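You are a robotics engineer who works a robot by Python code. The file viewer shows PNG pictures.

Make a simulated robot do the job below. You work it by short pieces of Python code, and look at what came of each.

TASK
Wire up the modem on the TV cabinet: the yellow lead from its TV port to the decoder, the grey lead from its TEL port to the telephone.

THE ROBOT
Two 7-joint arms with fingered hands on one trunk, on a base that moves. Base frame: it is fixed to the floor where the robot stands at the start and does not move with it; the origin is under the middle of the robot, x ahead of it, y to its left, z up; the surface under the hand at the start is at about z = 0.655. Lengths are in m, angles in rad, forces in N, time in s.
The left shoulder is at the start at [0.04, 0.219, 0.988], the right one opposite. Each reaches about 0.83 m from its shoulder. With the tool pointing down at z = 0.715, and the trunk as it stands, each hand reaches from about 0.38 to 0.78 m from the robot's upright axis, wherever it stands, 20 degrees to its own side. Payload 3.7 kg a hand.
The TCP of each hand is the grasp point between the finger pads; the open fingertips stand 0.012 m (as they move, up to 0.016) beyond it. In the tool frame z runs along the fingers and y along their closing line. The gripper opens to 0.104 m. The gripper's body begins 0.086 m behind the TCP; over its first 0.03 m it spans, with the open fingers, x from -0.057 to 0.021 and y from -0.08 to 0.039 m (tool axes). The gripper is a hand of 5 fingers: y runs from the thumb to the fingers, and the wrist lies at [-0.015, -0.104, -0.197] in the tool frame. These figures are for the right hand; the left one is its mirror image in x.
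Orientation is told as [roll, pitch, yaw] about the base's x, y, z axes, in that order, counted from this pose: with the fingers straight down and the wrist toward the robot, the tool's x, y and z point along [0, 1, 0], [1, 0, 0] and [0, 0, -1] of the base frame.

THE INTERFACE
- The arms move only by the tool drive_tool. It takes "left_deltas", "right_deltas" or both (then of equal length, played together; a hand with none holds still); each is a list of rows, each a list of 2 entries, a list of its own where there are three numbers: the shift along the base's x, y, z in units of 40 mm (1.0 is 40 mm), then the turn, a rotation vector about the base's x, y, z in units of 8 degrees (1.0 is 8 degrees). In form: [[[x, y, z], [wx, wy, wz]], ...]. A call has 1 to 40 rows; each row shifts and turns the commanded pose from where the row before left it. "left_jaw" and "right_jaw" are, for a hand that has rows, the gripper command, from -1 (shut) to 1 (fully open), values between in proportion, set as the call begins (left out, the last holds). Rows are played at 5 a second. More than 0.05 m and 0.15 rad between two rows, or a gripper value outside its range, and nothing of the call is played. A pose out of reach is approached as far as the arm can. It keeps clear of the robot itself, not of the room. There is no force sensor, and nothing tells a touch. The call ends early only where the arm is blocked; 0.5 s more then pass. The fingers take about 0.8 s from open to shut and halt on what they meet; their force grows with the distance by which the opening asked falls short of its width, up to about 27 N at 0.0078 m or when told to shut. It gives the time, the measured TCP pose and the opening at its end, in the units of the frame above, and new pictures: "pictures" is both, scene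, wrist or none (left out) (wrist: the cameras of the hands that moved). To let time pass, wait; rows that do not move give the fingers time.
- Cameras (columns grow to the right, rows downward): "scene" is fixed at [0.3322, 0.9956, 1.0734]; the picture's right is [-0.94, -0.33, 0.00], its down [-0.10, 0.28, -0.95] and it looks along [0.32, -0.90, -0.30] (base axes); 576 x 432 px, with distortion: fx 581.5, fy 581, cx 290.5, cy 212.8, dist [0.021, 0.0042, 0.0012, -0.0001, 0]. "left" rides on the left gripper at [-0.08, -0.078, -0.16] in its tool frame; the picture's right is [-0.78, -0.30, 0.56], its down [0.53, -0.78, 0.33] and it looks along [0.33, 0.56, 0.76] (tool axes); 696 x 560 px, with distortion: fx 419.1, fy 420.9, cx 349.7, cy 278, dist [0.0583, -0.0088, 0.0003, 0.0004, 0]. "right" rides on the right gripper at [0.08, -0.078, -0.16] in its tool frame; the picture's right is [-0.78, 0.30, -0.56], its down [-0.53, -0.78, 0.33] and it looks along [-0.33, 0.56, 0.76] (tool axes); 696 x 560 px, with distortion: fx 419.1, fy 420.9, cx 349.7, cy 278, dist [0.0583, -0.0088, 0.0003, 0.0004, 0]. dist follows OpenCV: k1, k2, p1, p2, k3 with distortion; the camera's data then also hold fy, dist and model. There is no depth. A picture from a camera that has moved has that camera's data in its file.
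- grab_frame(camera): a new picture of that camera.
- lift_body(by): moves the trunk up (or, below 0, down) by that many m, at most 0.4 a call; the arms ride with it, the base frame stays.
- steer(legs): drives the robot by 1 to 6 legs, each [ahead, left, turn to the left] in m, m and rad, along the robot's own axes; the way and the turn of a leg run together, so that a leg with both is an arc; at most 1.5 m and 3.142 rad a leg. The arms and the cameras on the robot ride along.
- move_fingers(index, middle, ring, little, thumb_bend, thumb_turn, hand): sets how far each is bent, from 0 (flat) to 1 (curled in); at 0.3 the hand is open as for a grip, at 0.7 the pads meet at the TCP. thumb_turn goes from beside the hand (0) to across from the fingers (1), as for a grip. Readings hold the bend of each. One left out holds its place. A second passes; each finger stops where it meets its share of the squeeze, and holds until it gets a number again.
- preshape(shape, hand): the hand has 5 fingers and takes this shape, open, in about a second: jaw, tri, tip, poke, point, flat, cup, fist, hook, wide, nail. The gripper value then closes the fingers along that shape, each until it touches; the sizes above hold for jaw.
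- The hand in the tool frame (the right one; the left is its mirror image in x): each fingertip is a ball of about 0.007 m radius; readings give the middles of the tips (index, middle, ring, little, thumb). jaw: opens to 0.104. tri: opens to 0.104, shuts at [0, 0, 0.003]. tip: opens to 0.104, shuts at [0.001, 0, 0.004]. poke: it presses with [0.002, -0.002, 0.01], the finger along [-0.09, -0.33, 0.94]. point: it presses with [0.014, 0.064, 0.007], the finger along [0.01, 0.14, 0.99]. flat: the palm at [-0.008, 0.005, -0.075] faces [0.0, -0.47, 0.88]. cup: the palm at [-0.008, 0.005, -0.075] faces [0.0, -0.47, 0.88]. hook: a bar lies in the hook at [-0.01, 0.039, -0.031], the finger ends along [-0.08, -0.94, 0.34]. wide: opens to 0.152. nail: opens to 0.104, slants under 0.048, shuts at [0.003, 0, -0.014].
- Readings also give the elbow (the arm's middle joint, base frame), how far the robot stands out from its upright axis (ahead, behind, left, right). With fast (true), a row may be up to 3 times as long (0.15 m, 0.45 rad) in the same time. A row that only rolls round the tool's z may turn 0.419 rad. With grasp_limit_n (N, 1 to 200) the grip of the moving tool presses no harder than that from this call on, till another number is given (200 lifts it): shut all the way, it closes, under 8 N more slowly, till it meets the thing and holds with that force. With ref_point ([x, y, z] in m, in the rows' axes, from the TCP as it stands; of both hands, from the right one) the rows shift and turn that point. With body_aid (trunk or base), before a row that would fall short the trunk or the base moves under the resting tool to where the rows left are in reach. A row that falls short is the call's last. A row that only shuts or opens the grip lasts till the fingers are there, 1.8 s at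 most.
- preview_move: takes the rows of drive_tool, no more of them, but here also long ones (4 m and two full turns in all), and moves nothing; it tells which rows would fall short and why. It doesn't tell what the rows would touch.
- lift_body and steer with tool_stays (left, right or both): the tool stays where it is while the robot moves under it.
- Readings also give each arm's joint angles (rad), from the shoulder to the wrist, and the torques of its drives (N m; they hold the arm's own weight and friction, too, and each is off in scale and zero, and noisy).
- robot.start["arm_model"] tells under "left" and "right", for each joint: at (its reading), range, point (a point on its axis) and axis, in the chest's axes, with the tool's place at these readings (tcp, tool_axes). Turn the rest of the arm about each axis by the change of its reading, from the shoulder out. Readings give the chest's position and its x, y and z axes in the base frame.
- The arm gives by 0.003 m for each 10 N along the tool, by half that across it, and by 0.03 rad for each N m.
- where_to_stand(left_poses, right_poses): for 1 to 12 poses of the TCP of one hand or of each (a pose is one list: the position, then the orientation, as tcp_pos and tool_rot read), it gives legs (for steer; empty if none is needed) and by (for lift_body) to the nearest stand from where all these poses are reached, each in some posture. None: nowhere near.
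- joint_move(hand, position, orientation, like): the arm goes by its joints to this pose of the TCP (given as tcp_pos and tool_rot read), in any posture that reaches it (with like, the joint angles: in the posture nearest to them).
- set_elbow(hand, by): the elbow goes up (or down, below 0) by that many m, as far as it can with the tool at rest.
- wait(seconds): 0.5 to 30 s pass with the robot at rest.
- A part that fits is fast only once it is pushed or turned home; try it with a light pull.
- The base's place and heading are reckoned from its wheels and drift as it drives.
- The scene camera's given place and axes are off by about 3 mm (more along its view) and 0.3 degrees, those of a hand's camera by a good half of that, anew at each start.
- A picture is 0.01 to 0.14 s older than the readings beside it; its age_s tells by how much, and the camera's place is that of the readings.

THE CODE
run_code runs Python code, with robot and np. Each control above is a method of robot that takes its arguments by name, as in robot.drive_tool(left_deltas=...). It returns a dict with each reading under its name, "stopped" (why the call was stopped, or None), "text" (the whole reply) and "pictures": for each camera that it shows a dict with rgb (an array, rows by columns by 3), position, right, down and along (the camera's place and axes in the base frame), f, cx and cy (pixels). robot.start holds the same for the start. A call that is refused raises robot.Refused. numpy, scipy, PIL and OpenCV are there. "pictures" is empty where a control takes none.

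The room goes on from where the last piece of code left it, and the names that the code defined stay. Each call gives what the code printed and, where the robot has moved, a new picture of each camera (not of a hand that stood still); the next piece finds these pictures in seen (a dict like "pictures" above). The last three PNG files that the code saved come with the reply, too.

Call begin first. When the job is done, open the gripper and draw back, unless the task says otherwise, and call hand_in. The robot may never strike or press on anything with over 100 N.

Request:
begin()

```text
The code runs in /workdir/runs/start0.
time_s: 0.0
left_tcp_pos: [0.4816, 0.2892, 1.0004]
left_tool_rot: [0.0, 0.001, 0.0]
left_width: 0.1036
left_shape: jaw
left_bend: [0.3, 0.3, 0.3, 0.3, 0.3, 0.97]
left_fingertips: [[-0.0063, 0.0588, 0.0035], [0.0105, 0.0597, 0.0047], [0.0278, 0.0602, -0.0006], [0.0428, 0.0573, -0.0195], [-0.0003, -0.059, 0.0022]]
left_joint angles: [1.408, 0.826, -0.548, 1.824, 1.117, -2.011, 0.621]
left_joint torques: [16.17, 1.47, 6.17, 0.77, -0.41, 0.46, -0.05]
left_elbow: [0.2626, 0.4468, 0.97]
right_tcp_pos: [0.4554, -0.1876, 0.9495]
right_tool_rot: [0.0, 0.002, 0.001]
right_width: 0.1035
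right_shape: jaw
right_bend: [0.3, 0.3, 0.3, 0.3, 0.3, 0.97]
right_fingertips: [[0.0064, 0.0581, 0.0021], [-0.0106, 0.0592, 0.0034], [-0.0285, 0.0588, 0.0005], [-0.0425, 0.0575, -0.0189], [0.0001, -0.0587, 0.0018]]
right_joint angles: [1.501, 0.794, -0.892, 2.065, -1.951, 1.89, -2.103]
right_joint torques: [10.99, -0.04, 7.42, -0.27, -0.47, -0.28, 0.01]
right_elbow: [0.275, -0.4346, 0.9808]
trunk travel left (down, up): [-0.225, 0.246]
robot x, y, heading: [-0.0009, -0.0033, 0.0]
stands out: [0.557, 0.428, 0.525, 0.51]
chest position: [0.0008, 0.0007, 0.9885]
chest axes: [[1.0, 0.0, -0.0014], [0.0, 1.0, -0.0003], [0.0014, 0.0003, 1.0]]
at 0 s; pictures: scene, right, left
```

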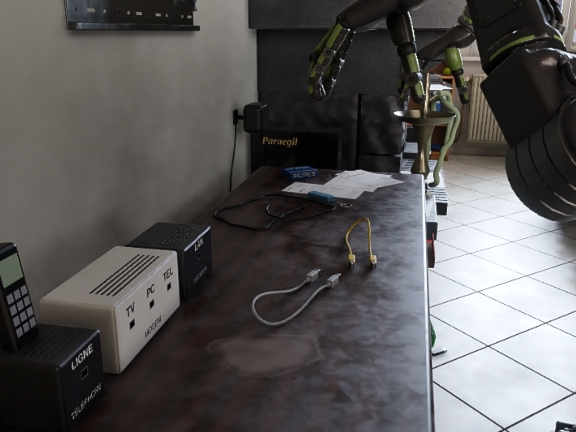

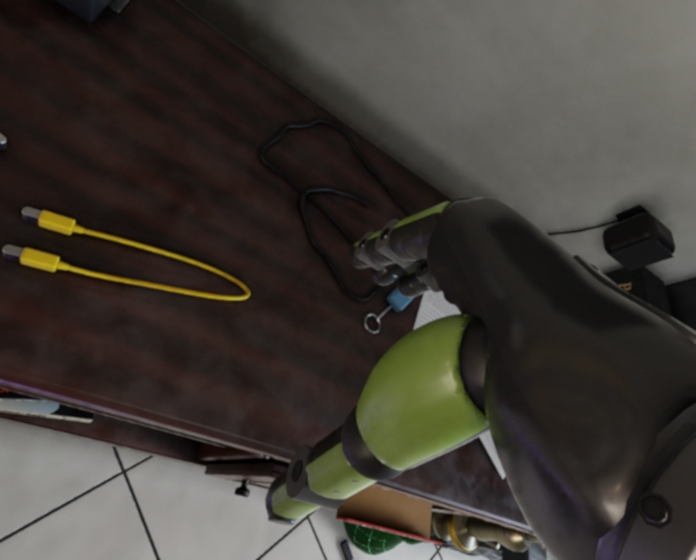

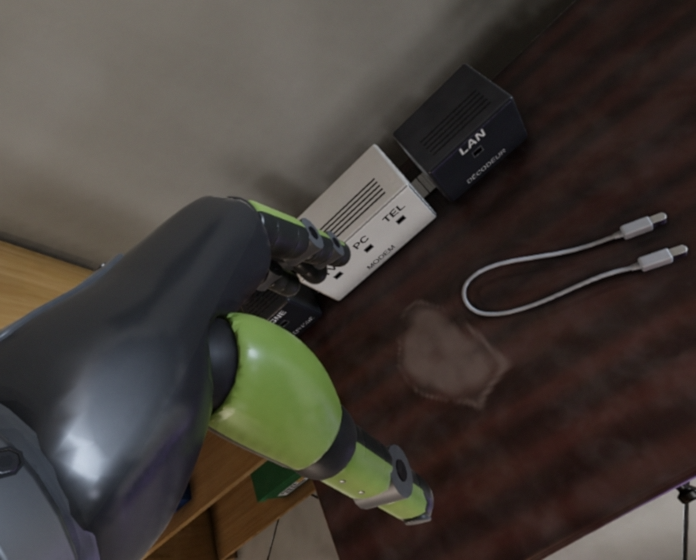

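```python
import cv2, json
from PIL import Image
print(robot.start.keys())
for k,v in robot.start.items():
    if k not in('pictures','text'): print(k,v)
P=robot.start['pictures']
for c in P:
    print(c,{k:v for k,v in P[c].items() if k!='rgb'})
def zoom(pic,box,s,name,gam=1.0):
    x0,y0,x1,y1=box
    im=pic['rgb'][y0:y1,x0:x1].astype(np.float32)/255
    im=(im**gam*255).astype(np.uint8)
    im=cv2.resize(im,None,fx=s,fy=s,interpolation=cv2.INTER_CUBIC)
    Image.fromarray(im).save(name)
zoom(P['scene'],(0,180,400,432),3,'a.png',0.7)
zoom(P['left'],(240,40,696,380),2.5,'b.png',0.7)
```

```text
dict_keys(['stopped', 'text', 'time_s', 'left_tcp_pos', 'left_tool_rot', 'left_width', 'left_shape', 'left_bend', 'left_fingertips', 'left_joint angles', 'left_joint torques', 'left_elbow', 'right_tcp_pos', 'right_tool_rot', 'right_width', 'right_shape', 'right_bend', 'right_fingertips', 'right_joint angles', 'right_joint torques', 'right_elbow', 'trunk travel left (down, up)', 'robot x, y, heading', 'stands out', 'chest position', 'chest axes', 'pictures', 'arm_model'])
stopped None
time_s 0.0
left_tcp_pos [0.4816, 0.2892, 1.0004]
left_tool_rot [0.0, 0.001, 0.0]
left_width 0.1036
left_shape jaw
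left_bend [0.3, 0.3, 0.3, 0.3, 0.3, 0.97]
left_fingertips [[-0.0063, 0.0588, 0.0035], [0.0105, 0.0597, 0.0047], [0.0278, 0.0602, -0.0006], [0.0428, 0.0573, -0.0195], [-0.0003, -0.059, 0.0022]]
left_joint angles [1.408, 0.826, -0.548, 1.824, 1.117, -2.011, 0.621]
left_joint torques [16.17, 1.47, 6.17, 0.77, -0.41, 0.46, -0.05]
left_elbow [0.2626, 0.4468, 0.97]
right_tcp_pos [0.4554, -0.1876, 0.9495]
right_tool_rot [0.0, 0.002, 0.001]
right_width 0.1035
right_shape jaw
right_bend [0.3, 0.3, 0.3, 0.3, 0.3, 0.97]
right_fingertips [[0.0064, 0.0581, 0.0021], [-0.0106, 0.0592, 0.0034], [-0.0285, 0.0588, 0.0005], [-0.0425, 0.0575, -0.0189], [0.0001, -0.0587, 0.0018]]
right_joint angles [1.501, 0.794, -0.892, 2.065, -1.951, 1.89, -2.103]
right_joint torques [10.99, -0.04, 7.42, -0.27, -0.47, -0.28, 0.01]
right_elbow [0.275, -0.4346, 0.9808]
trunk travel left (down, up) [-0.225, 0.246]
robot x, y, heading [-0.0009, -0.0033, 0.0]
stands out [0.557, 0.428, 0.525, 0.51]
chest position [0.0008, 0.0007, 0.9885]
chest axes [[1.0, 0.0, -0.0014], [0.0, 1.0, -0.0003], [0.0014, 0.0003, 1.0]]
arm_model {'left': {'at': [1.40831, 0.82502, -0.54768, 1.82404, 1.11701, -2.01079, 0.62064], 'range': [[-1.15192, 2.96706], [-0.40143, 2.56563], [-2.56563, 2.56563], [0.03491, 2.51327], [-2.86234, 2.86234], [-2.00713, 2.00713], [-3.00197, 3.00197]], 'point': [[0.0386, 0.1503, 0.0007], [0.0386, 0.2188, 0.0007], [0.1023, 0.2888, -0.0096], [0.2613, 0.4448, -0.0181], [0.3078, 0.4079, 0.0571], [0.3735, 0.3032, 0.2131], [0.4067, 0.3032, 0.1693]], 'axis': [[0.0, -1.0, -0.0003], [0.1604, -0.0003, 0.9871], [-0.6697, -0.7346, 0.1086], [0.5356, -0.5791, -0.6147], [-0.3302, 0.5263, -0.7836], [-0.4638, -0.8135, -0.3509], [-0.6031, -0.0002, 0.7976]], 'slides': [False, False, False, False, False, False, False], 'tcp':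 [0.4783, 0.2882, 0.0161], 'tool_axes': [[-0.0001, 1.0, 0.0002], [1.0, 0.0001, 0.0017], [0.0017, 0.0002, -1.0]]}, 'right': {'at': [1.50133, 0.79482, -0.89151, 2.06455, -1.95145, 1.89054, -2.1026], 'range': [[-1.15192, 2.96706], [-0.40143, 2.56563], [-2.56563, 2.56563], [0.03491, 2.51327], [-2.86234, 2.86234], [-2.00713, 2.00713], [-3.00197, 3.00197]], 'point': [[0.0386, -0.1509, 0.0006], [0.0386, -0.2194, 0.0006], [0.1051, -0.2873, -0.004], [0.2722, -0.4349, -0.0028], [0.3083, -0.3657, 0.0527], [0.347, -0.2028, 0.1605], [0.3802, -0.2028, 0.1166]], 'axis': [[0.0, -1.0, -0.0003], [-0.068, 0.0003, -0.9977], [0.6988, -0.7137, -0.0478], [-0.3944, -0.4402, 0.8066], [0.1943, 0.818, 0.5414], [-0.6873, 0.5073, -0.5198], [0.6033, 0.0002, -0.7975]], 'slides': [False, False, False, False, False, False, False], 'tcp': [0.4518, -0.1878, -0.0366], 'tool_axes': [[0.0, 1.0, 0.0003], [1.0, 0.0, 0.0019], [0.0019, 0.0003, -1.0]]}}
scene {'position': array([0.3322, 0.9956, 1.0734]), 'right': array([-0.9433, -0.3319,  0.    ]), 'down': array([-0.0987,  0.2806, -0.9547]), 'along': array([ 0.3168, -0.9006, -0.2975]), 'f': 581.5, 'cx': 290.5, 'cy': 212.8, 'fy': 581.0, 'dist': array([ 0.021 ,  0.0042,  0.0012, -0.0001,  0.    ]), 'model': 'radial', 'age_s': 0.02}
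right {'position': array([ 0.3779, -0.1082,  1.109 ]), 'right': array([ 0.2959, -0.7759,  0.5572]), 'down': array([-0.7775, -0.5345, -0.3314]), 'along': array([ 0.555 , -0.3351, -0.7613]), 'f': 419.1, 'cx': 349.7, 'cy': 278.0, 'fy': 420.9, 'dist': array([ 0.0583, -0.0088,  0.0003,  0.0004,  0.    ]), 'model': 'radial', 'age_s': 0.016}
left {'position': array([0.4023, 0.2079, 1.163 ]), 'right': array([-0.296 , -0.7766, -0.5561]), 'down': array([-0.7763,  0.5349, -0.3336]), 'along': array([ 0.5565,  0.333 , -0.7611]), 'f': 419.1, 'cx': 349.7, 'cy': 278.0, 'fy': 420.9, 'dist': array([ 0.0583, -0.0088,  0.0003,  0.0004,  0.    ]), 'model': 'radial', 'age_s': 0.038}
at 0 s; pictures: a.png, b.png
```

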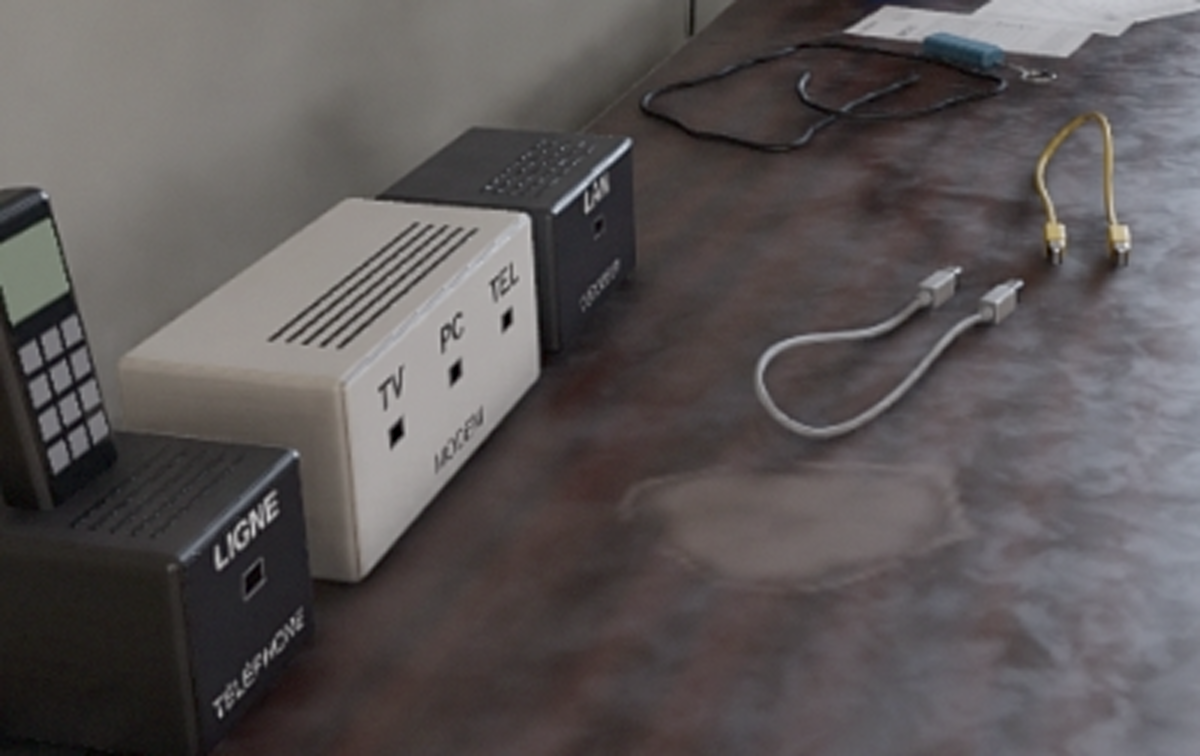

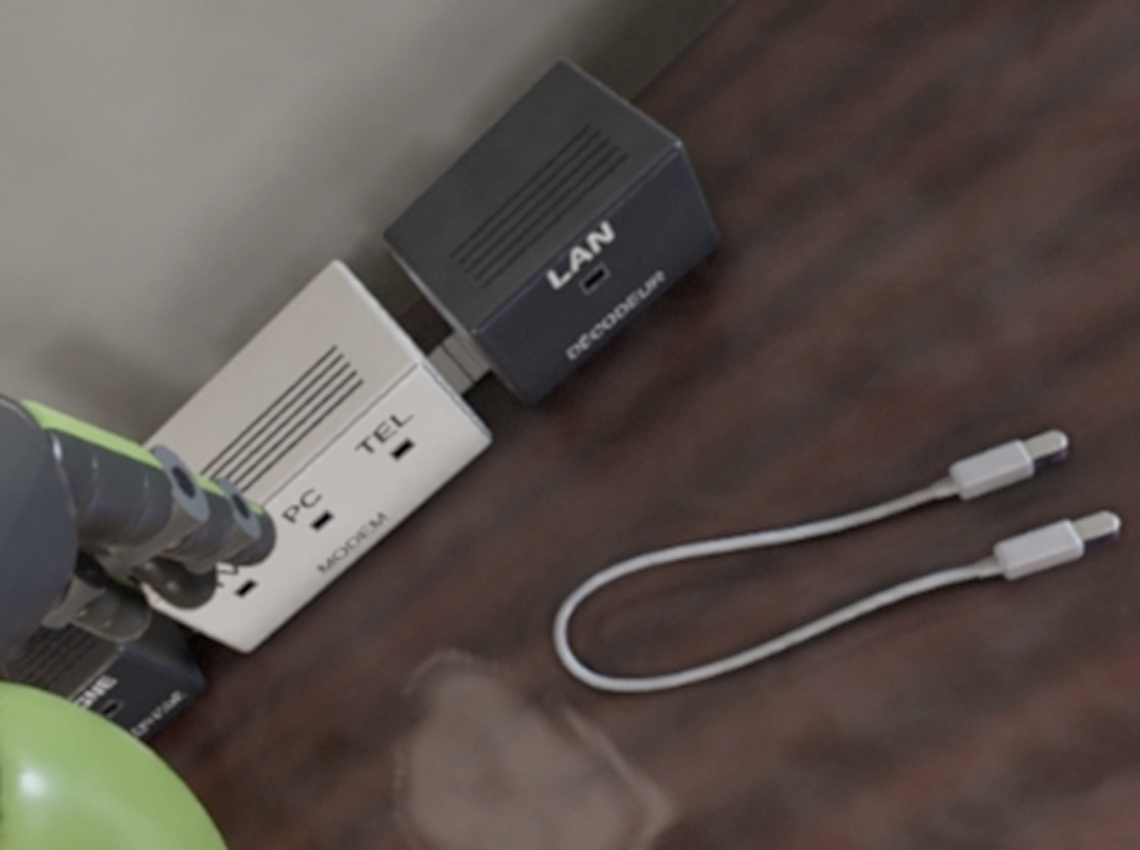

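```python
from scipy.spatial.transform import Rotation as Rot
np.set_printoptions(precision=4,suppress=True,linewidth=150)
def Kof(p): return np.array([[p['f'],0,p['cx']],[0,p['fy'],p['cy']],[0,0,1.]])
def Rof(p):
    R=np.array([p['right'],p['down'],p['along']]).T
    U,_,V=np.linalg.svd(R); return U@V
def ray(p,uv):
    n=cv2.undistortPoints(np.array([[uv]],float),Kof(p),np.array(p['dist'],float))[0,0]
    d=Rof(p)@np.array([n[0],n[1],1]); return np.array(p['position']),d/np.linalg.norm(d)
def proj(p,X):
    X=np.atleast_2d(np.array(X,float)); Xc=(X-np.array(p['position']))@Rof(p)
    return cv2.projectPoints(Xc,np.zeros(3),np.zeros(3),Kof(p),np.array(p['dist'],float))[0][:,0]
def onz(p,uv,z):
    o,d=ray(p,uv); return o+d*(z-o[2])/d[2]
def onplane(p,uv,p0,n):
    o,d=ray(p,uv); return o+d*np.dot(np.array(p0)-o,n)/np.dot(d,n)
def tri(*obs):
    A=np.zeros((3,3));b=np.zeros(3);rs=[]
    for p,uv in obs:
        o,d=ray(p,uv);M=np.eye(3)-np.outer(d,d);A+=M;b+=M@o;rs.append((o,M))
    X=np.linalg.solve(A,b); return X,np.array([np.linalg.norm(M@(X-o)) for o,M in rs])
def uz(uv,box,s): return ((uv[0]+.5)/s-.5+box[0],(uv[1]+.5)/s-.5+box[1])
S=lambda u,v:(P['scene'],uz((u,v),(0,180),3)); L=lambda u,v:(P['left'],uz((u,v),(240,40),2.5))
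for n,a,b in [('TV',(396,431),(245,588)),('PC',(456,372),(321,520)),('TEL',(507,318),(402,449)),('LAN',(599,227),(595,280)),('LIGNE',(254,577),(110,708)),
 ('modemBL',(359,581),(247,652)),('modemBR',(540,372),(492,438)),('modemTR',(530,213),(420,360)),('modemTRback',(350,198),(338,261)),('decTR',(633,138),(681,142)),('decTL',(552,210),(478,331)),('decBR',(636,272),(719,243)),
 ('g1',(937,287),(991,468)),('g2',(999,303),(1040,548)),('g1tip',(960,270),(1066,440)),('g2tip',(1021,284),(1118,522))]:
    print(n,*tri(S(*a),L(*b)))
R_=P['right']
print('y1',tri(S(1055,238),(R_,(57,222))),'y2',tri(S(1119,238),(R_,(40,260))))
print(tri(S(1095,115),(R_,(249,294))))
zoom(R_,(0,170,280,330),4,'a.png',0.7)
```

```text
TV [0.7514 0.4224 0.7105] [0.0012 0.0012]
PC [0.7596 0.363  0.71  ] [0.0006 0.0006]
TEL [0.7676 0.3035 0.7103] [0.001 0.001]
LAN [0.7849 0.1748 0.7089] [0.0008 0.0008]
LIGNE [0.7362 0.5356 0.71  ] [0.0012 0.0012]
modemBL [0.7483 0.4603 0.6599] [0.0014 0.0014]
modemBR [0.7745 0.2645 0.6616] [0.0009 0.0009]
modemTR [0.7743 0.2655 0.7518] [0.0006 0.0006]
modemTRback [0.8727 0.2784 0.7517] [0.0014 0.0014]
decTR [0.7942 0.1121 0.7417] [0.0002 0.0002]
decTL [0.7781 0.235  0.7409] [0.0021 0.0021]
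decBR [0.7973 0.1117 0.6555] [0.001 0.001]
g1 [0.6086 0.0949 0.6649] [0.0005 0.0005]
g2 [0.5693 0.1019 0.6636] [0.0004 0.0004]
g1tip [0.6025 0.0693 0.6664] [0.0002 0.0002]
g2tip [0.563  0.0773 0.6664] [0.0001 0.0001]
y1 (array([ 0.5618, -0.0019,  0.6654]), array([0.0003, 0.0003])) y2 (array([ 0.5232, -0.0134,  0.666 ]), array([0.0008, 0.0008]))
(array([ 0.5823, -0.1861,  0.6908]), array([0.0046, 0.0046]))
at 0 s; pictures: a.png
```

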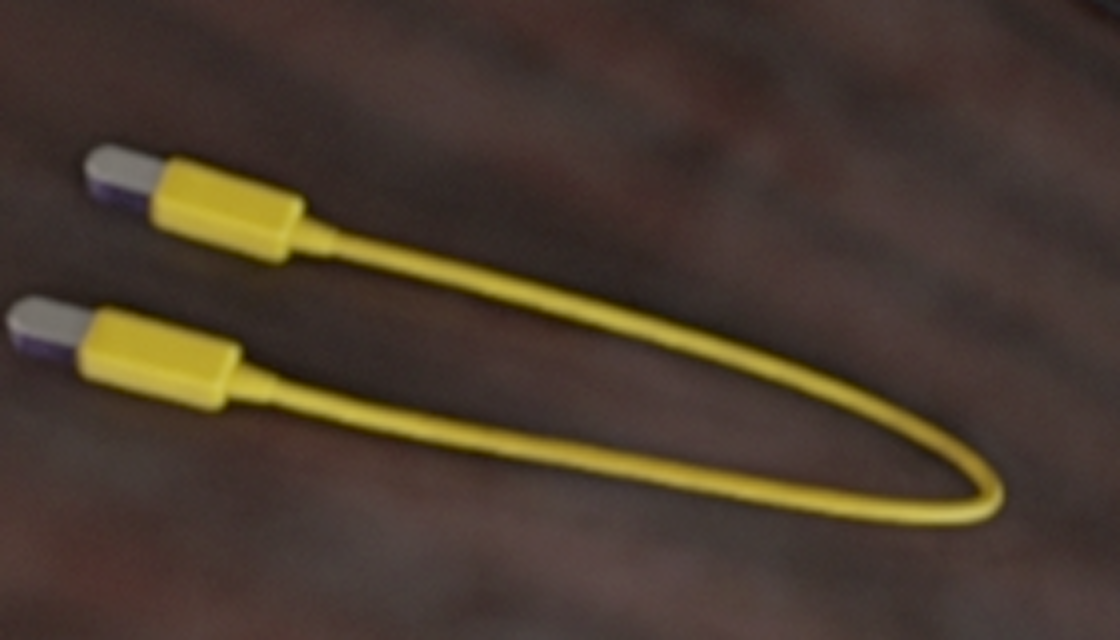

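```python
R0=np.array([[0,1,0],[1,0,0],[0,0,-1.]]).T
def Rrpy(rpy): return Rot.from_euler('xyz',rpy).as_matrix()@R0
def rpyR(R): return Rot.from_matrix(R@R0.T).as_euler('xyz')
st=dict(robot.start)
def upd(r):
    global st
    st.update({k:v for k,v in r.items() if k!='pictures'})
    if r.get('stopped'): print('STOPPED',r['stopped'])
    return r
def pose(h): return np.array(st[h+'_tcp_pos']),Rrpy(st[h+'_tool_rot'])
def jaw(h,v,n=1,**k):
    return upd(robot.drive_tool(**{h+'_deltas':[[[0,0,0],[0,0,0]]]*n,h+'_jaw':v},**k))
for sh in ['tri','tip','nail','jaw']:
    r=upd(robot.preshape(shape=sh,hand='right'))
    print(sh,r['right_width'],r['right_bend'],r['right_fingertips'])
    for v in [-0.3,-0.72]:
        r=jaw('right',v)
        print('  ',v,r['right_width'],r['right_bend'],r['right_fingertips'])
print(r['text'])
for uv in [(426,180),(428,300),(433,430)]: print(onz(P['scene'],uv,0.657))
for uv in [(0,385),(280,458)]: print(onz(P['right'],uv,0.657))
for uv in [(530,558),(695,482),(338,558),(316,490)]: print(onz(P['left'],uv,0.657))
```

```text
tri 0.102 [0.31, 0.3, 0.92, 0.92, 0.3, 0.97] [[0.0093, 0.0587, 0.0036], [-0.0093, 0.0586, 0.0039], [-0.0252, -0.0081, -0.0501], [-0.0371, -0.0096, -0.0561], [0.0001, -0.0587, 0.0018]]
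   -0.3 0.038 [0.56, 0.56, 0.95, 0.96, 0.55, 1.0] [[0.009, 0.026, 0.0045], [-0.0089, 0.0253, 0.0027], [-0.0249, -0.0065, -0.055], [-0.0369, -0.0079, -0.0613], [0.0003, -0.0261, 0.0024]]
   -0.72 0.0127 [0.67, 0.67, 0.96, 0.97, 0.65, 1.0] [[0.0087, 0.0105, 0.003], [-0.0093, 0.0116, 0.0024], [-0.0249, -0.0074, -0.0562], [-0.0366, -0.0075, -0.0627], [0.0001, -0.0119, 0.0016]]
tip 0.0992 [0.31, 0.91, 0.95, 0.96, 0.33, 0.98] [[0.0011, 0.0572, 0.0025], [-0.0087, -0.0039, -0.0442], [-0.0249, -0.0063, -0.0551], [-0.0368, -0.0082, -0.0625], [0.0009, -0.0581, 0.0023]]
   -0.3 0.0336 [0.57, 0.93, 0.95, 0.96, 0.57, 1.0] [[0.0003, 0.0229, 0.004], [-0.0089, -0.0041, -0.0459], [-0.0249, -0.0063, -0.0551], [-0.0368, -0.0082, -0.0625], [-0.0003, -0.0242, 0.0033]]
   -0.72 0.0146 [0.63, 0.93, 0.95, 0.96, 0.64, 1.0] [[0.0004, 0.0141, 0.0042], [-0.0089, -0.0041, -0.0459], [-0.0249, -0.0063, -0.0551], [-0.0358, -0.0083, -0.0614], [0.0004, -0.0157, 0.0032]]
nail 0.0981 [0.3, 0.93, 0.95, 0.96, 0.35, 0.98] [[0.0003, 0.059, 0.0026], [-0.0089, -0.0041, -0.0459], [-0.0249, -0.0063, -0.0551], [-0.0358, -0.0083, -0.0614], [0.0001, -0.0581, 0.0021]]
   -0.3 0.0362 [0.67, 0.93, 0.95, 0.97, 0.46, 1.0] [[0.0021, 0.0253, -0.0136], [-0.0089, -0.0041, -0.0459], [-0.0247, -0.0069, -0.0558], [-0.0358, -0.0083, -0.0614], [0.0017, -0.0264, -0.0146]]
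   -0.72 0.0139 [0.73, 0.93, 0.95, 0.97, 0.5, 1.0] [[0.0029, 0.0138, -0.0146], [-0.0089, -0.0041, -0.0459], [-0.0247, -0.0069, -0.0558], [-0.0358, -0.0083, -0.0614], [0.0022, -0.0151, -0.0151]]
jaw 0.0978 [0.31, 0.32, 0.35, 0.42, 0.33, 0.97] [[0.0052, 0.0574, 0.0034], [-0.011, 0.0563, 0.0039], [-0.0276, 0.0532, 0.0017], [-0.0432, 0.0462, -0.0137], [0.0005, -0.0569, 0.0024]]
   -0.3 0.0355 [0.56, 0.56, 0.56, 0.56, 0.57, 1.0] [[0.006, 0.0251, 0.0034], [-0.0115, 0.0248, 0.0043], [-0.0283, 0.0259, 0.0003], [-0.043, 0.0277, -0.012], [0.0005, -0.0241, 0.0024]]
   -0.72 0.0142 [0.65, 0.64, 0.64, 0.64, 0.65, 1.0] [[0.0058, 0.0139, 0.0041], [-0.0106, 0.0146, 0.0047], [-0.0278, 0.0147, -0.0009], [-0.0423, 0.0168, -0.0119], [-0.0002, -0.0141, 0.0028]]
time_s: 16.9
left_tcp_pos: [0.4817, 0.2892, 1.0002]
left_tool_rot: [0.0, 0.001, 0.0]
left_width: 0.1036
left_shape: jaw
left_bend: [0.3, 0.3, 0.3, 0.3, 0.3, 0.97]
left_fingertips: [[-0.0063, 0.0588, 0.0035], [0.0105, 0.0597, 0.0047], [0.0278, 0.0602, -0.0006], [0.0428, 0.0573, -0.0195], [-0.0003, -0.059, 0.0022]]
left_joint angles: [1.408, 0.826, -0.548, 1.824, 1.117, -2.011, 0.62]
left_joint torques: [16.16, 1.51, 6.16, 0.63, -0.44, 0.45, -0.06]
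left_elbow: [0.2626, 0.4468, 0.97]
right_tcp_pos: [0.4531, -0.1879, 0.9507]
right_tool_rot: [0.0, 0.002, 0.001]
right_width: 0.0142
right_shape: jaw
right_bend: [0.65, 0.64, 0.64, 0.64, 0.65, 1.0]
right_fingertips: [[0.0058, 0.0139, 0.0041], [-0.0106, 0.0146, 0.0047], [-0.0278, 0.0147, -0.0009], [-0.0423, 0.0168, -0.0119], [-0.0002, -0.0141, 0.0028]]
right_joint angles: [1.504, 0.796, -0.89, 2.065, -1.948, 1.894, -2.103]
right_joint torques: [10.88, -0.2, 7.19, -0.12, -0.45, -0.25, 0.01]
right_elbow: [0.2722, -0.4351, 0.9847]
right joints allow a turn about the tool's z of: [5.411, -0.698]
trunk travel left (down, up): [-0.225, 0.246]
robot x, y, heading: [-0.0009, -0.0033, 0.0]
stands out: [0.557, 0.428, 0.525, 0.51]
chest position: [0.0008, 0.0007, 0.9885]
chest axes: [[1.0, 0.0, -0.0014], [0.0, 1.0, -0.0003], [0.0014, 0.0003, 1.0]]
[ 0.508  -0.7032  0.657 ]
[0.4073 0.1097 0.657 ]
[0.3642 0.4357 0.657 ]
[ 0.4221 -0.0526  0.657 ]
[ 0.4588 -0.3055  0.657 ]
[0.3742 0.3562 0.657 ]
[0.3883 0.1961 0.657 ]
[0.4339 0.5768 0.657 ]
[0.5139 0.5863 0.657 ]
at 17 s; pictures: scene, right
```

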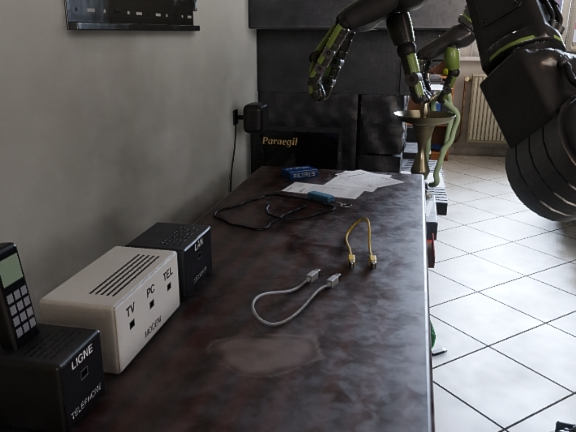

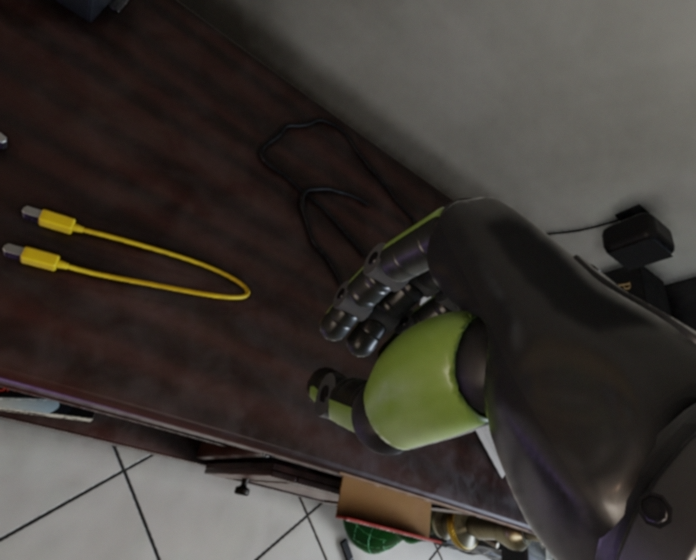

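```python
def rows_between(p0,Ra,p1,Rb,step=0.03,ang=0.12,nmin=1):
    dp=np.array(p1)-p0; w=Rot.from_matrix(Rb@Ra.T).as_rotvec()
    n=int(max(nmin,np.ceil(np.linalg.norm(dp)/step),np.ceil(np.linalg.norm(w)/ang)))
    return [[list(map(float,dp/n/0.04)),list(map(float,w/n/np.radians(8)))]]*n
def path_rows(h,wps,step=0.03,ang=0.12):
    p,R=pose(h); rows=[]
    for p1,R1 in wps:
        if p1 is None:p1=p
        if R1 is None:R1=R
        rows+=rows_between(p,R,p1,R1,step,ang); p,R=np.array(p1,float),R1
    return rows
def show(h):
    print(h,'pos',st[h+'_tcp_pos'],'rot',st[h+'_tool_rot'],'w',st[h+'_width'],'q',st[h+'_joint angles'],'elb',st[h+'_elbow'])
def go(h,p=None,R=None,step=0.03,ang=0.12,wps=None,quiet=False,**k):
    rows=path_rows(h,wps or [(p,R)],step,ang)
    for i in range(0,len(rows),40):
        r=upd(robot.drive_tool(**{h+'_deltas':rows[i:i+40]},**k))
        if r['stopped']: break
    if not quiet: show(h)
    return r
def prev(h,wps):
    rows=path_rows(h,wps,0.3,0.6)
    r=robot.preview_move(**{h+'_deltas':rows}); return r['text']
def grab(c):
    r=robot.grab_frame(camera=c); return r['pictures'][c]
r=upd(robot.preshape(shape='tri',hand='right'))
r=jaw('right',-0.3)
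print(prev('right',[([0.54,-0.04,0.72],R0)]))
r=go('right',[0.54,-0.04,0.72],R0)
A1=grab('right')
print(proj(A1,[[0.5618,-0.0019,0.665],[0.5232,-0.0134,0.665]]))
```

```text
every row is in reach
right fingertips at the last pose, as now bent (base frame): [[0.562, -0.032, 0.717], [0.561, -0.049, 0.717], [0.533, -0.065, 0.776], [0.532, -0.077, 0.782], [0.522, -0.039, 0.717]]
right pos [0.5398, -0.0394, 0.7181] rot [-0.002, 0.002, 0.001] w 0.0338 q [1.236, 0.405, -1.388, 1.696, -2.484, 1.447, -1.878] elb [0.3255, -0.3282, 0.8998]
[[246.3936 307.2842]
 [232.4608 382.1151]]
at 22 s; pictures: scene, right
```

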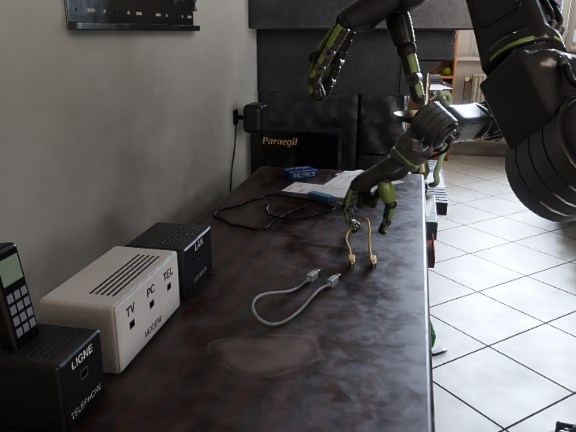

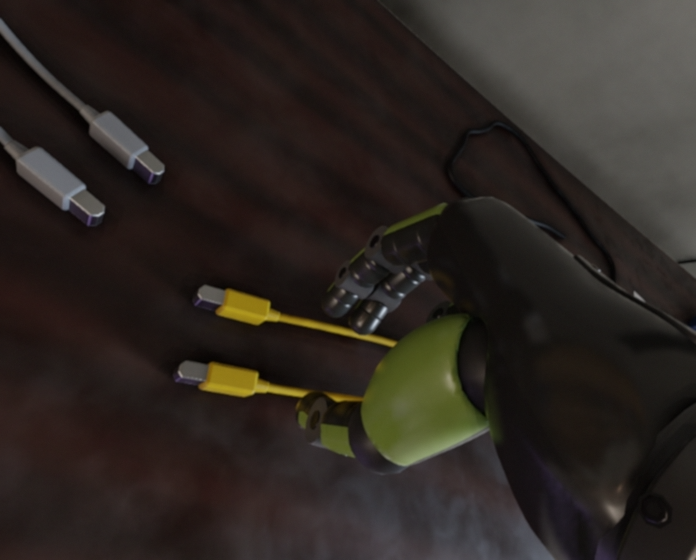

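```python
zoom(A1,(165,270,305,410),8,'a.png',0.6)
zoom(A1,(0,90,180,240),7,'b.png',0.6)
```

```text
at 22 s; pictures: a.png, b.png
```

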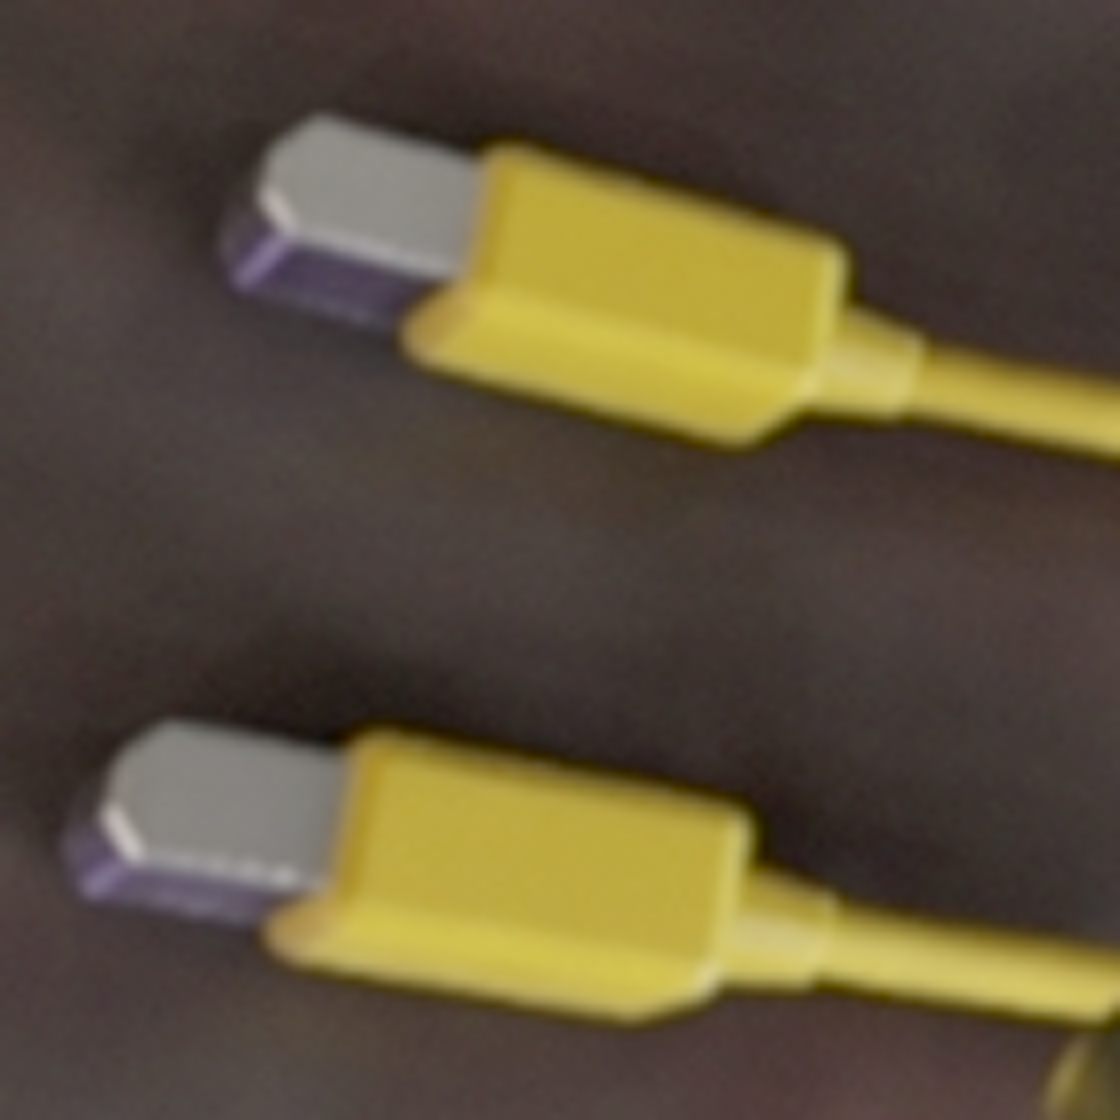

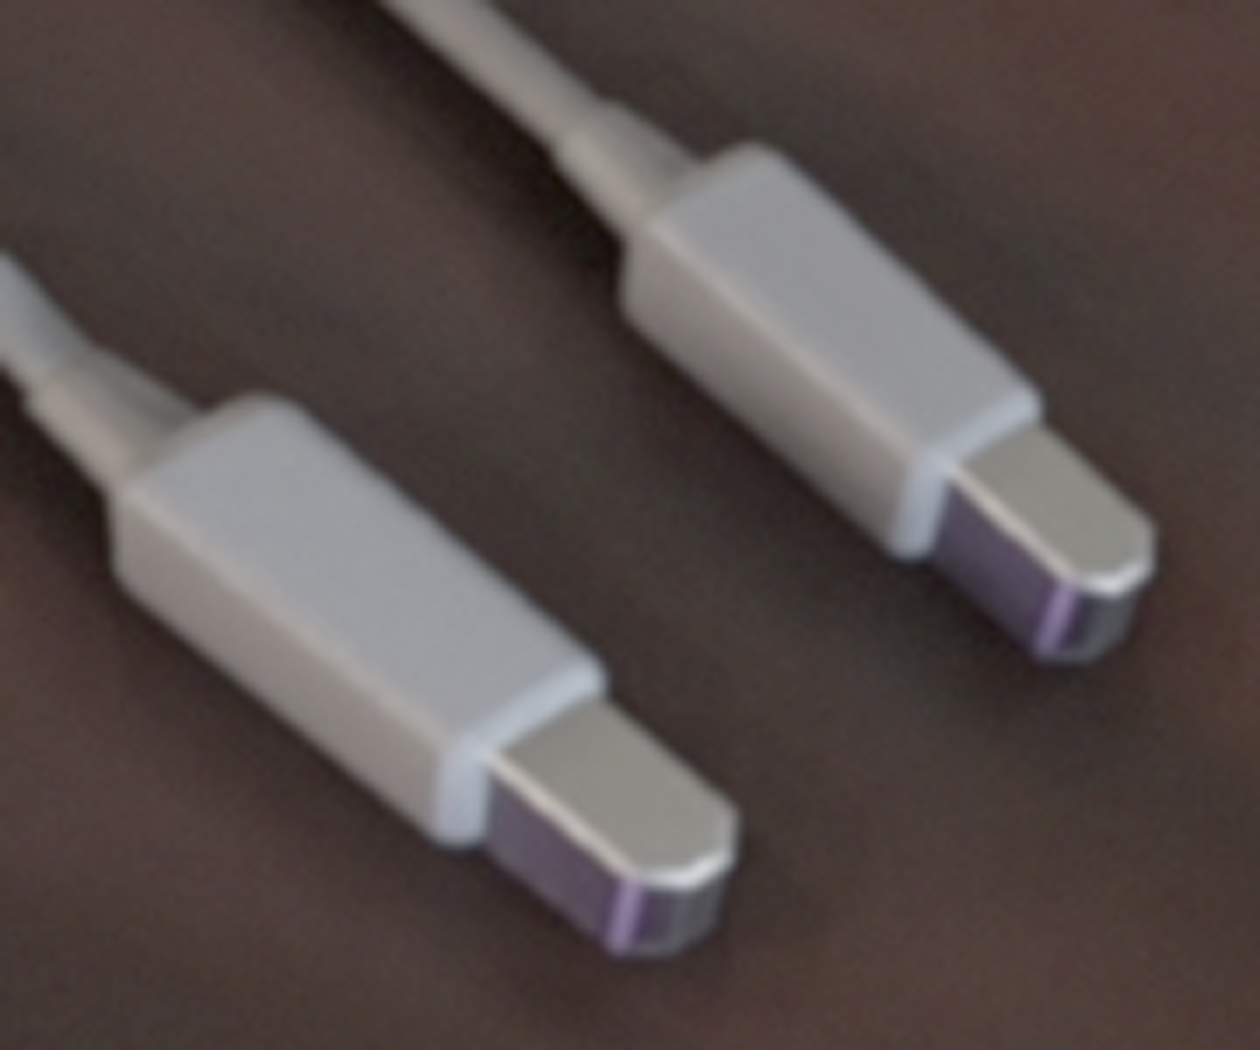

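```python
r=go('right',[0.50,0.02,0.70],R0)
A2=grab('right')
r=go('right',[0.60,-0.06,0.715],R0)
A3=grab('right')
def around(p,X,half,s,name,gam=0.6):
    u,v=proj(p,X)[0]; x0=int(np.clip(u-half[0],0,p['rgb'].shape[1]-2*half[0]));y0=int(np.clip(v-half[1],0,p['rgb'].shape[0]-2*half[1]))
    box=(x0,y0,x0+2*half[0],y0+2*half[1]); zoom(p,box,s,name,gam); print(name,box,s); return box
b2=around(A2,[0.585,0.09,0.665],(90,75),7,'a.png')
b3=around(A3,[0.542,-0.005,0.665],(70,70),8,'b.png')
```

```text
right pos [0.5003, 0.0201, 0.7031] rot [0.001, -0.006, 0.0] w 0.0338 q [1.206, 0.264, -1.447, 1.723, -2.562, 1.539, -1.731] elb [0.3319, -0.2835, 0.884]
right pos [0.6017, -0.0596, 0.7142] rot [-0.002, 0.002, 0.001] w 0.0338 q [1.264, 0.377, -1.377, 1.449, -2.433, 1.293, -2.035] elb [0.3293, -0.3189, 0.9072]
a.png (165, 109, 345, 259) 7
b.png (58, 371, 198, 511) 8
at 25 s; pictures: scene, right, a.png, b.png
```

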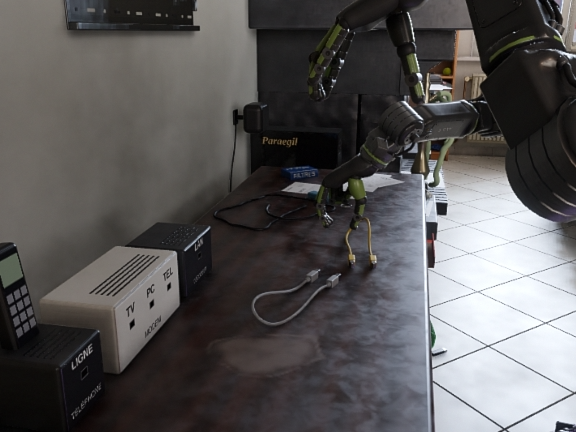

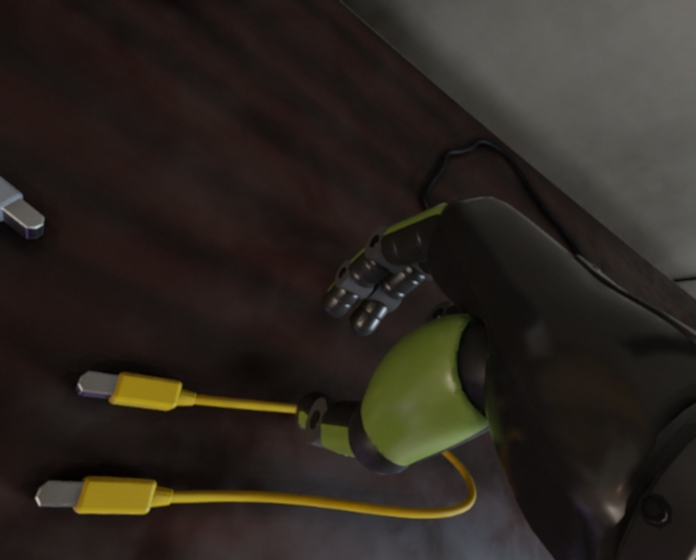

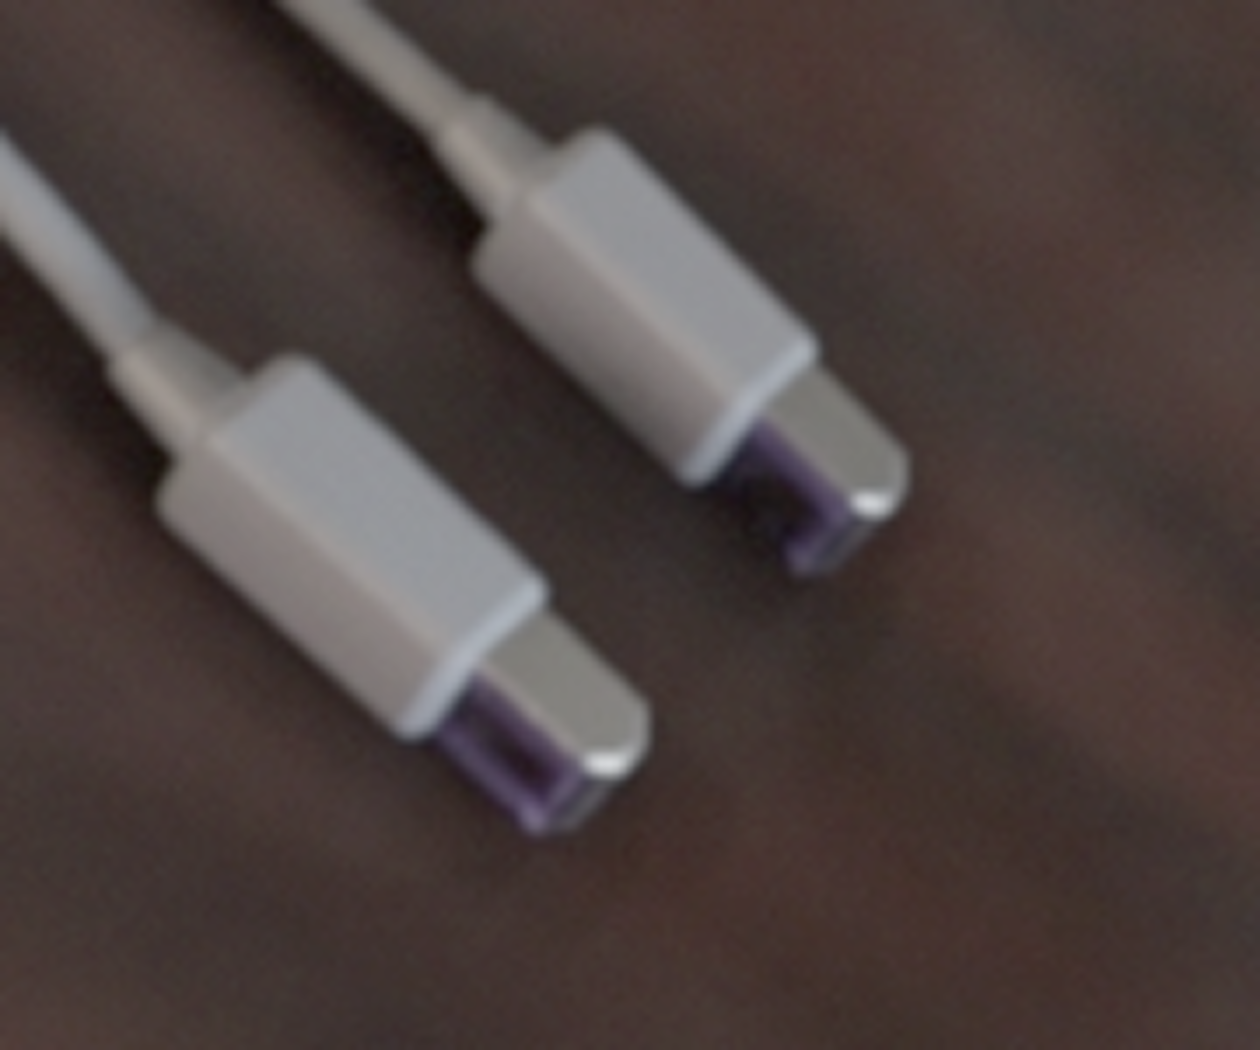

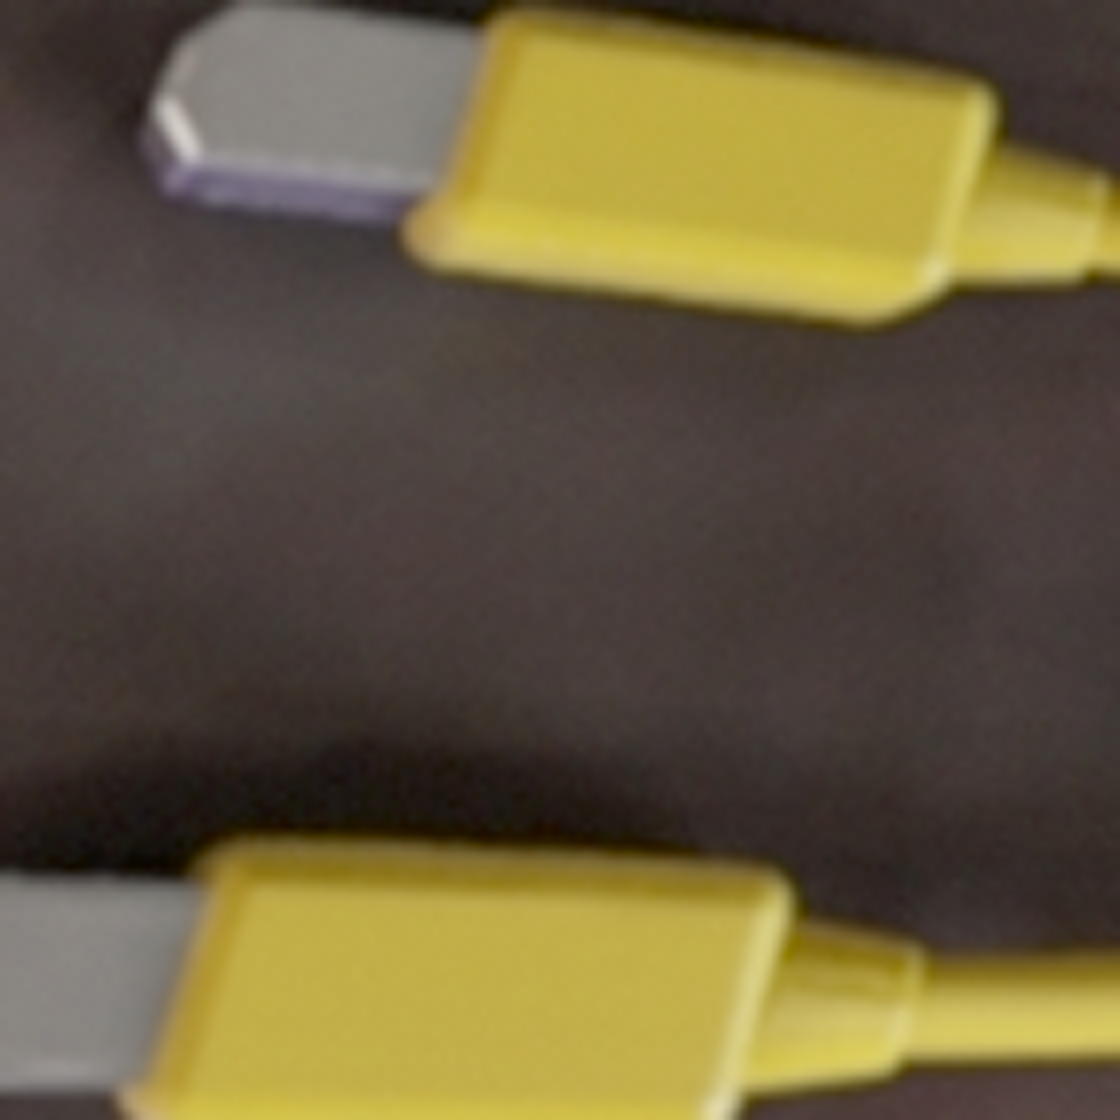

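```python
from scipy.spatial import ConvexHull
from scipy.optimize import least_squares
from scipy.ndimage import map_coordinates, gaussian_filter
import itertools
DIM=np.array([0.028,0.014,0.014,0.016,0.010,0.010,0.003])  # L W H l w h c
def plug_parts(D):
    L_,W,H,l,w,h,c=D; b=0.0008
    body=[]
    for sx,sy,sz in itertools.product([-1,1],repeat=3):
        for k in range(3):
            v=np.array([L_/2-b,W/2-b,H/2-b]); v[k]+=b
            body.append(v*[sx,sy,sz]-[L_/2,0,0])
    nose=[]
    for sy,sz in itertools.product([-1,1],repeat=2):
        nose+=[[0,sy*w/2,sz*h/2],[l-c,sy*w/2,sz*h/2],[l,sy*(w/2-c),sz*(h/2-0.0003)]]
    boot=[[-L_-t,rr*np.cos(a),rr*np.sin(a)] for t,rr in[(0,0.0045),(0.009,0.003),(0.014,0.002)] for a in np.arange(8)*np.pi/4]
    return [np.array(body),np.array(nose),np.array(boot)]
def plug_lines(D):
    L_,W,H,l,w,h,c=D; ls=[]
    for z in(-H/2,H/2): ls.append([[0,W/2,z],[-L_,W/2,z],[-L_,-W/2,z],[0,-W/2,z],[0,W/2,z]])
    for x in(0,-L_):
        for y in(-W/2,W/2): ls.append([[x,y,-H/2],[x,y,H/2]])
    for z in(-h/2,h/2): ls.append([[0,w/2,z],[l-c,w/2,z],[l,w/2-c,z],[l,-w/2+c,z],[l-c,-w/2,z],[0,-w/2,z]])
    for x,y in[(l-c,w/2),(l-c,-w/2)]: ls.append([[x,y,-h/2],[x,y,h/2]])
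    return [np.array(a) for a in ls]
def overlay(p,lines,center,half,s,gam=0.6,col=(255,0,0),draw=True):
    u,v=proj(p,center)[0]; H_,W_=p['rgb'].shape[:2]
    x0=int(np.clip(u-half[0],0,W_-2*half[0]));y0=int(np.clip(v-half[1],0,H_-2*half[1]))
    im=p['rgb'][y0:y0+2*half[1],x0:x0+2*half[0]].astype(np.float32)/255
    im=cv2.resize((im**gam*255).astype(np.uint8),None,fx=s,fy=s,interpolation=cv2.INTER_CUBIC)
    for ln in lines:
        q=(proj(p,ln)-[x0,y0]+.5)*s-.5
        cv2.polylines(im,[np.round(q*16).astype(np.int32)],False,col,1,cv2.LINE_AA,4)
    overlay.box=(x0,y0); overlay.s=s
    return im
def save(name,ims,cols=None):
    if isinstance(ims,np.ndarray): ims=[ims]
    cols=cols or len(ims); ims=list(ims)
    while len(ims)%cols: ims.append(np.zeros_like(ims[0]))
    Image.fromarray(np.vstack([np.hstack(ims[i:i+cols]) for i in range(0,len(ims),cols)])).save(name)
def world_lines(pos,R,D=None): return [ln@R.T+pos for ln in plug_lines(DIM if D is None else D)]
def edge_obs(p,pos,R,D,rng=3,mask=None,thr=6,parts_use=(0,1)):
    parts=plug_parts(D); uv=[proj(p,a@R.T+pos) for a in parts]; hs=[ConvexHull(u) for u in uv]
    if '_sm' not in p: p['_sm']=gaussian_filter((p['rgb'].astype(np.float32)/255)**1.0*255,(0.5,0.5,0))
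    im=p['_sm']; out=[]; ts=np.arange(-rng,rng+.01,0.25)
    for k in parts_use:
        vs=hs[k].vertices
        for i,j in zip(vs,np.roll(vs,-1)):
            a,b=uv[k][i],uv[k][j]; ln=np.linalg.norm(b-a)
            if ln<3: continue
            n=np.array([(b-a)[1],-(b-a)[0]])/ln
            for f in np.linspace(1/ln,1-1/ln,max(2,int(ln/1.5))):
                q=a+(b-a)*f
                if any((hs[m].equations[:,:2]@q+hs[m].equations[:,2]).max()<1.5 for m in range(3) if m!=k): continue
                if not(5<q[0]<im.shape[1]-5 and 5<q[1]<im.shape[0]-5): continue
                if mask is not None and mask(q): continue
                pts=q+np.outer(ts,n)
                pr=np.stack([map_coordinates(im[...,c],[pts[:,1],pts[:,0]],order=1) for c in range(3)],1).sum(1)/3
                g=-(pr[4:]-pr[:-4]); m=np.argmax(g)
                if g[m]<thr or m==0 or m==len(g)-1: continue
                w=np.clip(g[max(0,m-3):m+4]-0.6*g[m],0,None); t=(ts[2:-2][max(0,m-3):m+4]*w).sum()/w.sum()
                out.append((k,i,j,q+t*n))
    return out
def edge_res(p,pos,R,D,obs):
    uv=[proj(p,a@R.T+pos) for a in plug_parts(D)[:2]]; r=[]
    for k,i,j,q in obs:
        a,b=uv[k][i],uv[k][j]; d=(b-a)/np.linalg.norm(b-a); r.append(d[1]*(q-a)[0]-d[0]*(q-a)[1])
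    return np.array(r)
def Rz(a): return Rot.from_euler('z',a).as_matrix()
def fit_general(x0,items,prior=None,rngs=(8,5,3,2,2)):
    # items(x)-> list of (pic,pos,R,D,mask)
    x=np.array(x0,float)
    for rng in rngs:
        obs=[edge_obs(p,pos,R,D,rng,m) for p,pos,R,D,m in items(x)]
        def f(x):
            r=[edge_res(p,pos,R,D,o) for (p,pos,R,D,m),o in zip(items(x),obs)]
            if prior: r.append(prior(x))
            return np.concatenate(r)
        s=least_squares(f,x,loss='soft_l1',f_scale=0.4,x_scale=0.001,diff_step=None); x=s.x
    print('n',[len(o) for o in obs],'med',np.median(abs(s.fun)))
    return x
init={'y1':([0.5585,0.011,0.663],1.75),'y2':([0.5195,0.0,0.663],1.8),'g1':([0.605,0.083,0.663],-1.8),'g2':([0.566,0.09,0.663],-1.8)}
views={'y1':[A1,A3],'y2':[A1,A3],'g1':[A1,A2],'g2':[A1,A2]}
PL={};ims=[]
for n,(c,a) in init.items():
    x=fit_general(list(c)+[a],lambda x:[(p,x[:3],Rz(x[3]),DIM,None) for p in views[n]],rngs=(12,8,5,3,2))
    PL[n]=x; print(n,x)
x0=np.concatenate([PL[n] for n in init]+[DIM])
x=fit_general(x0,lambda x:[(p,x[4*i:4*i+3],Rz(x[4*i+3]),x[16:],None) for i,n in enumerate(init) for p in views[n]],rngs=(4,3,2))
print(x[:16].reshape(4,4),x[16:]*1000)
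for i,n in enumerate(init):
    for p in views[n]: ims.append(overlay(p,world_lines(x[4*i:4*i+3],Rz(x[4*i+3]),x[16:]),x[4*i:4*i+3],(70,45),4))
save('a.png',ims,2)
```

```text
n [47, 72] med 0.32046825920643085
y1 [0.5607 0.0086 0.6582 1.8625]
n [53, 74] med 0.2178776964686433
y2 [ 0.5219 -0.0023  0.6564  1.8462]
n [71, 38] med 0.28663951731661896
g1 [ 0.611   0.0881  0.6551 -1.8093]
n [65, 44] med 0.1491326269823876
g2 [ 0.5708  0.0923  0.6549 -1.7722]
n [68, 107, 82, 130, 82, 57, 76, 52] med 0.1689651439980823
[[ 0.5584  0.0112  0.6629  1.8546]
 [ 0.5206  0.0002  0.6633  1.8537]
 [ 0.6063  0.0854  0.661  -1.7747]
 [ 0.5687  0.1005  0.6615 -1.7692]] [17.3903 12.0116 12.9048 13.4477  8.0377 12.2954  2.1309]
at 25 s; pictures: a.png
```

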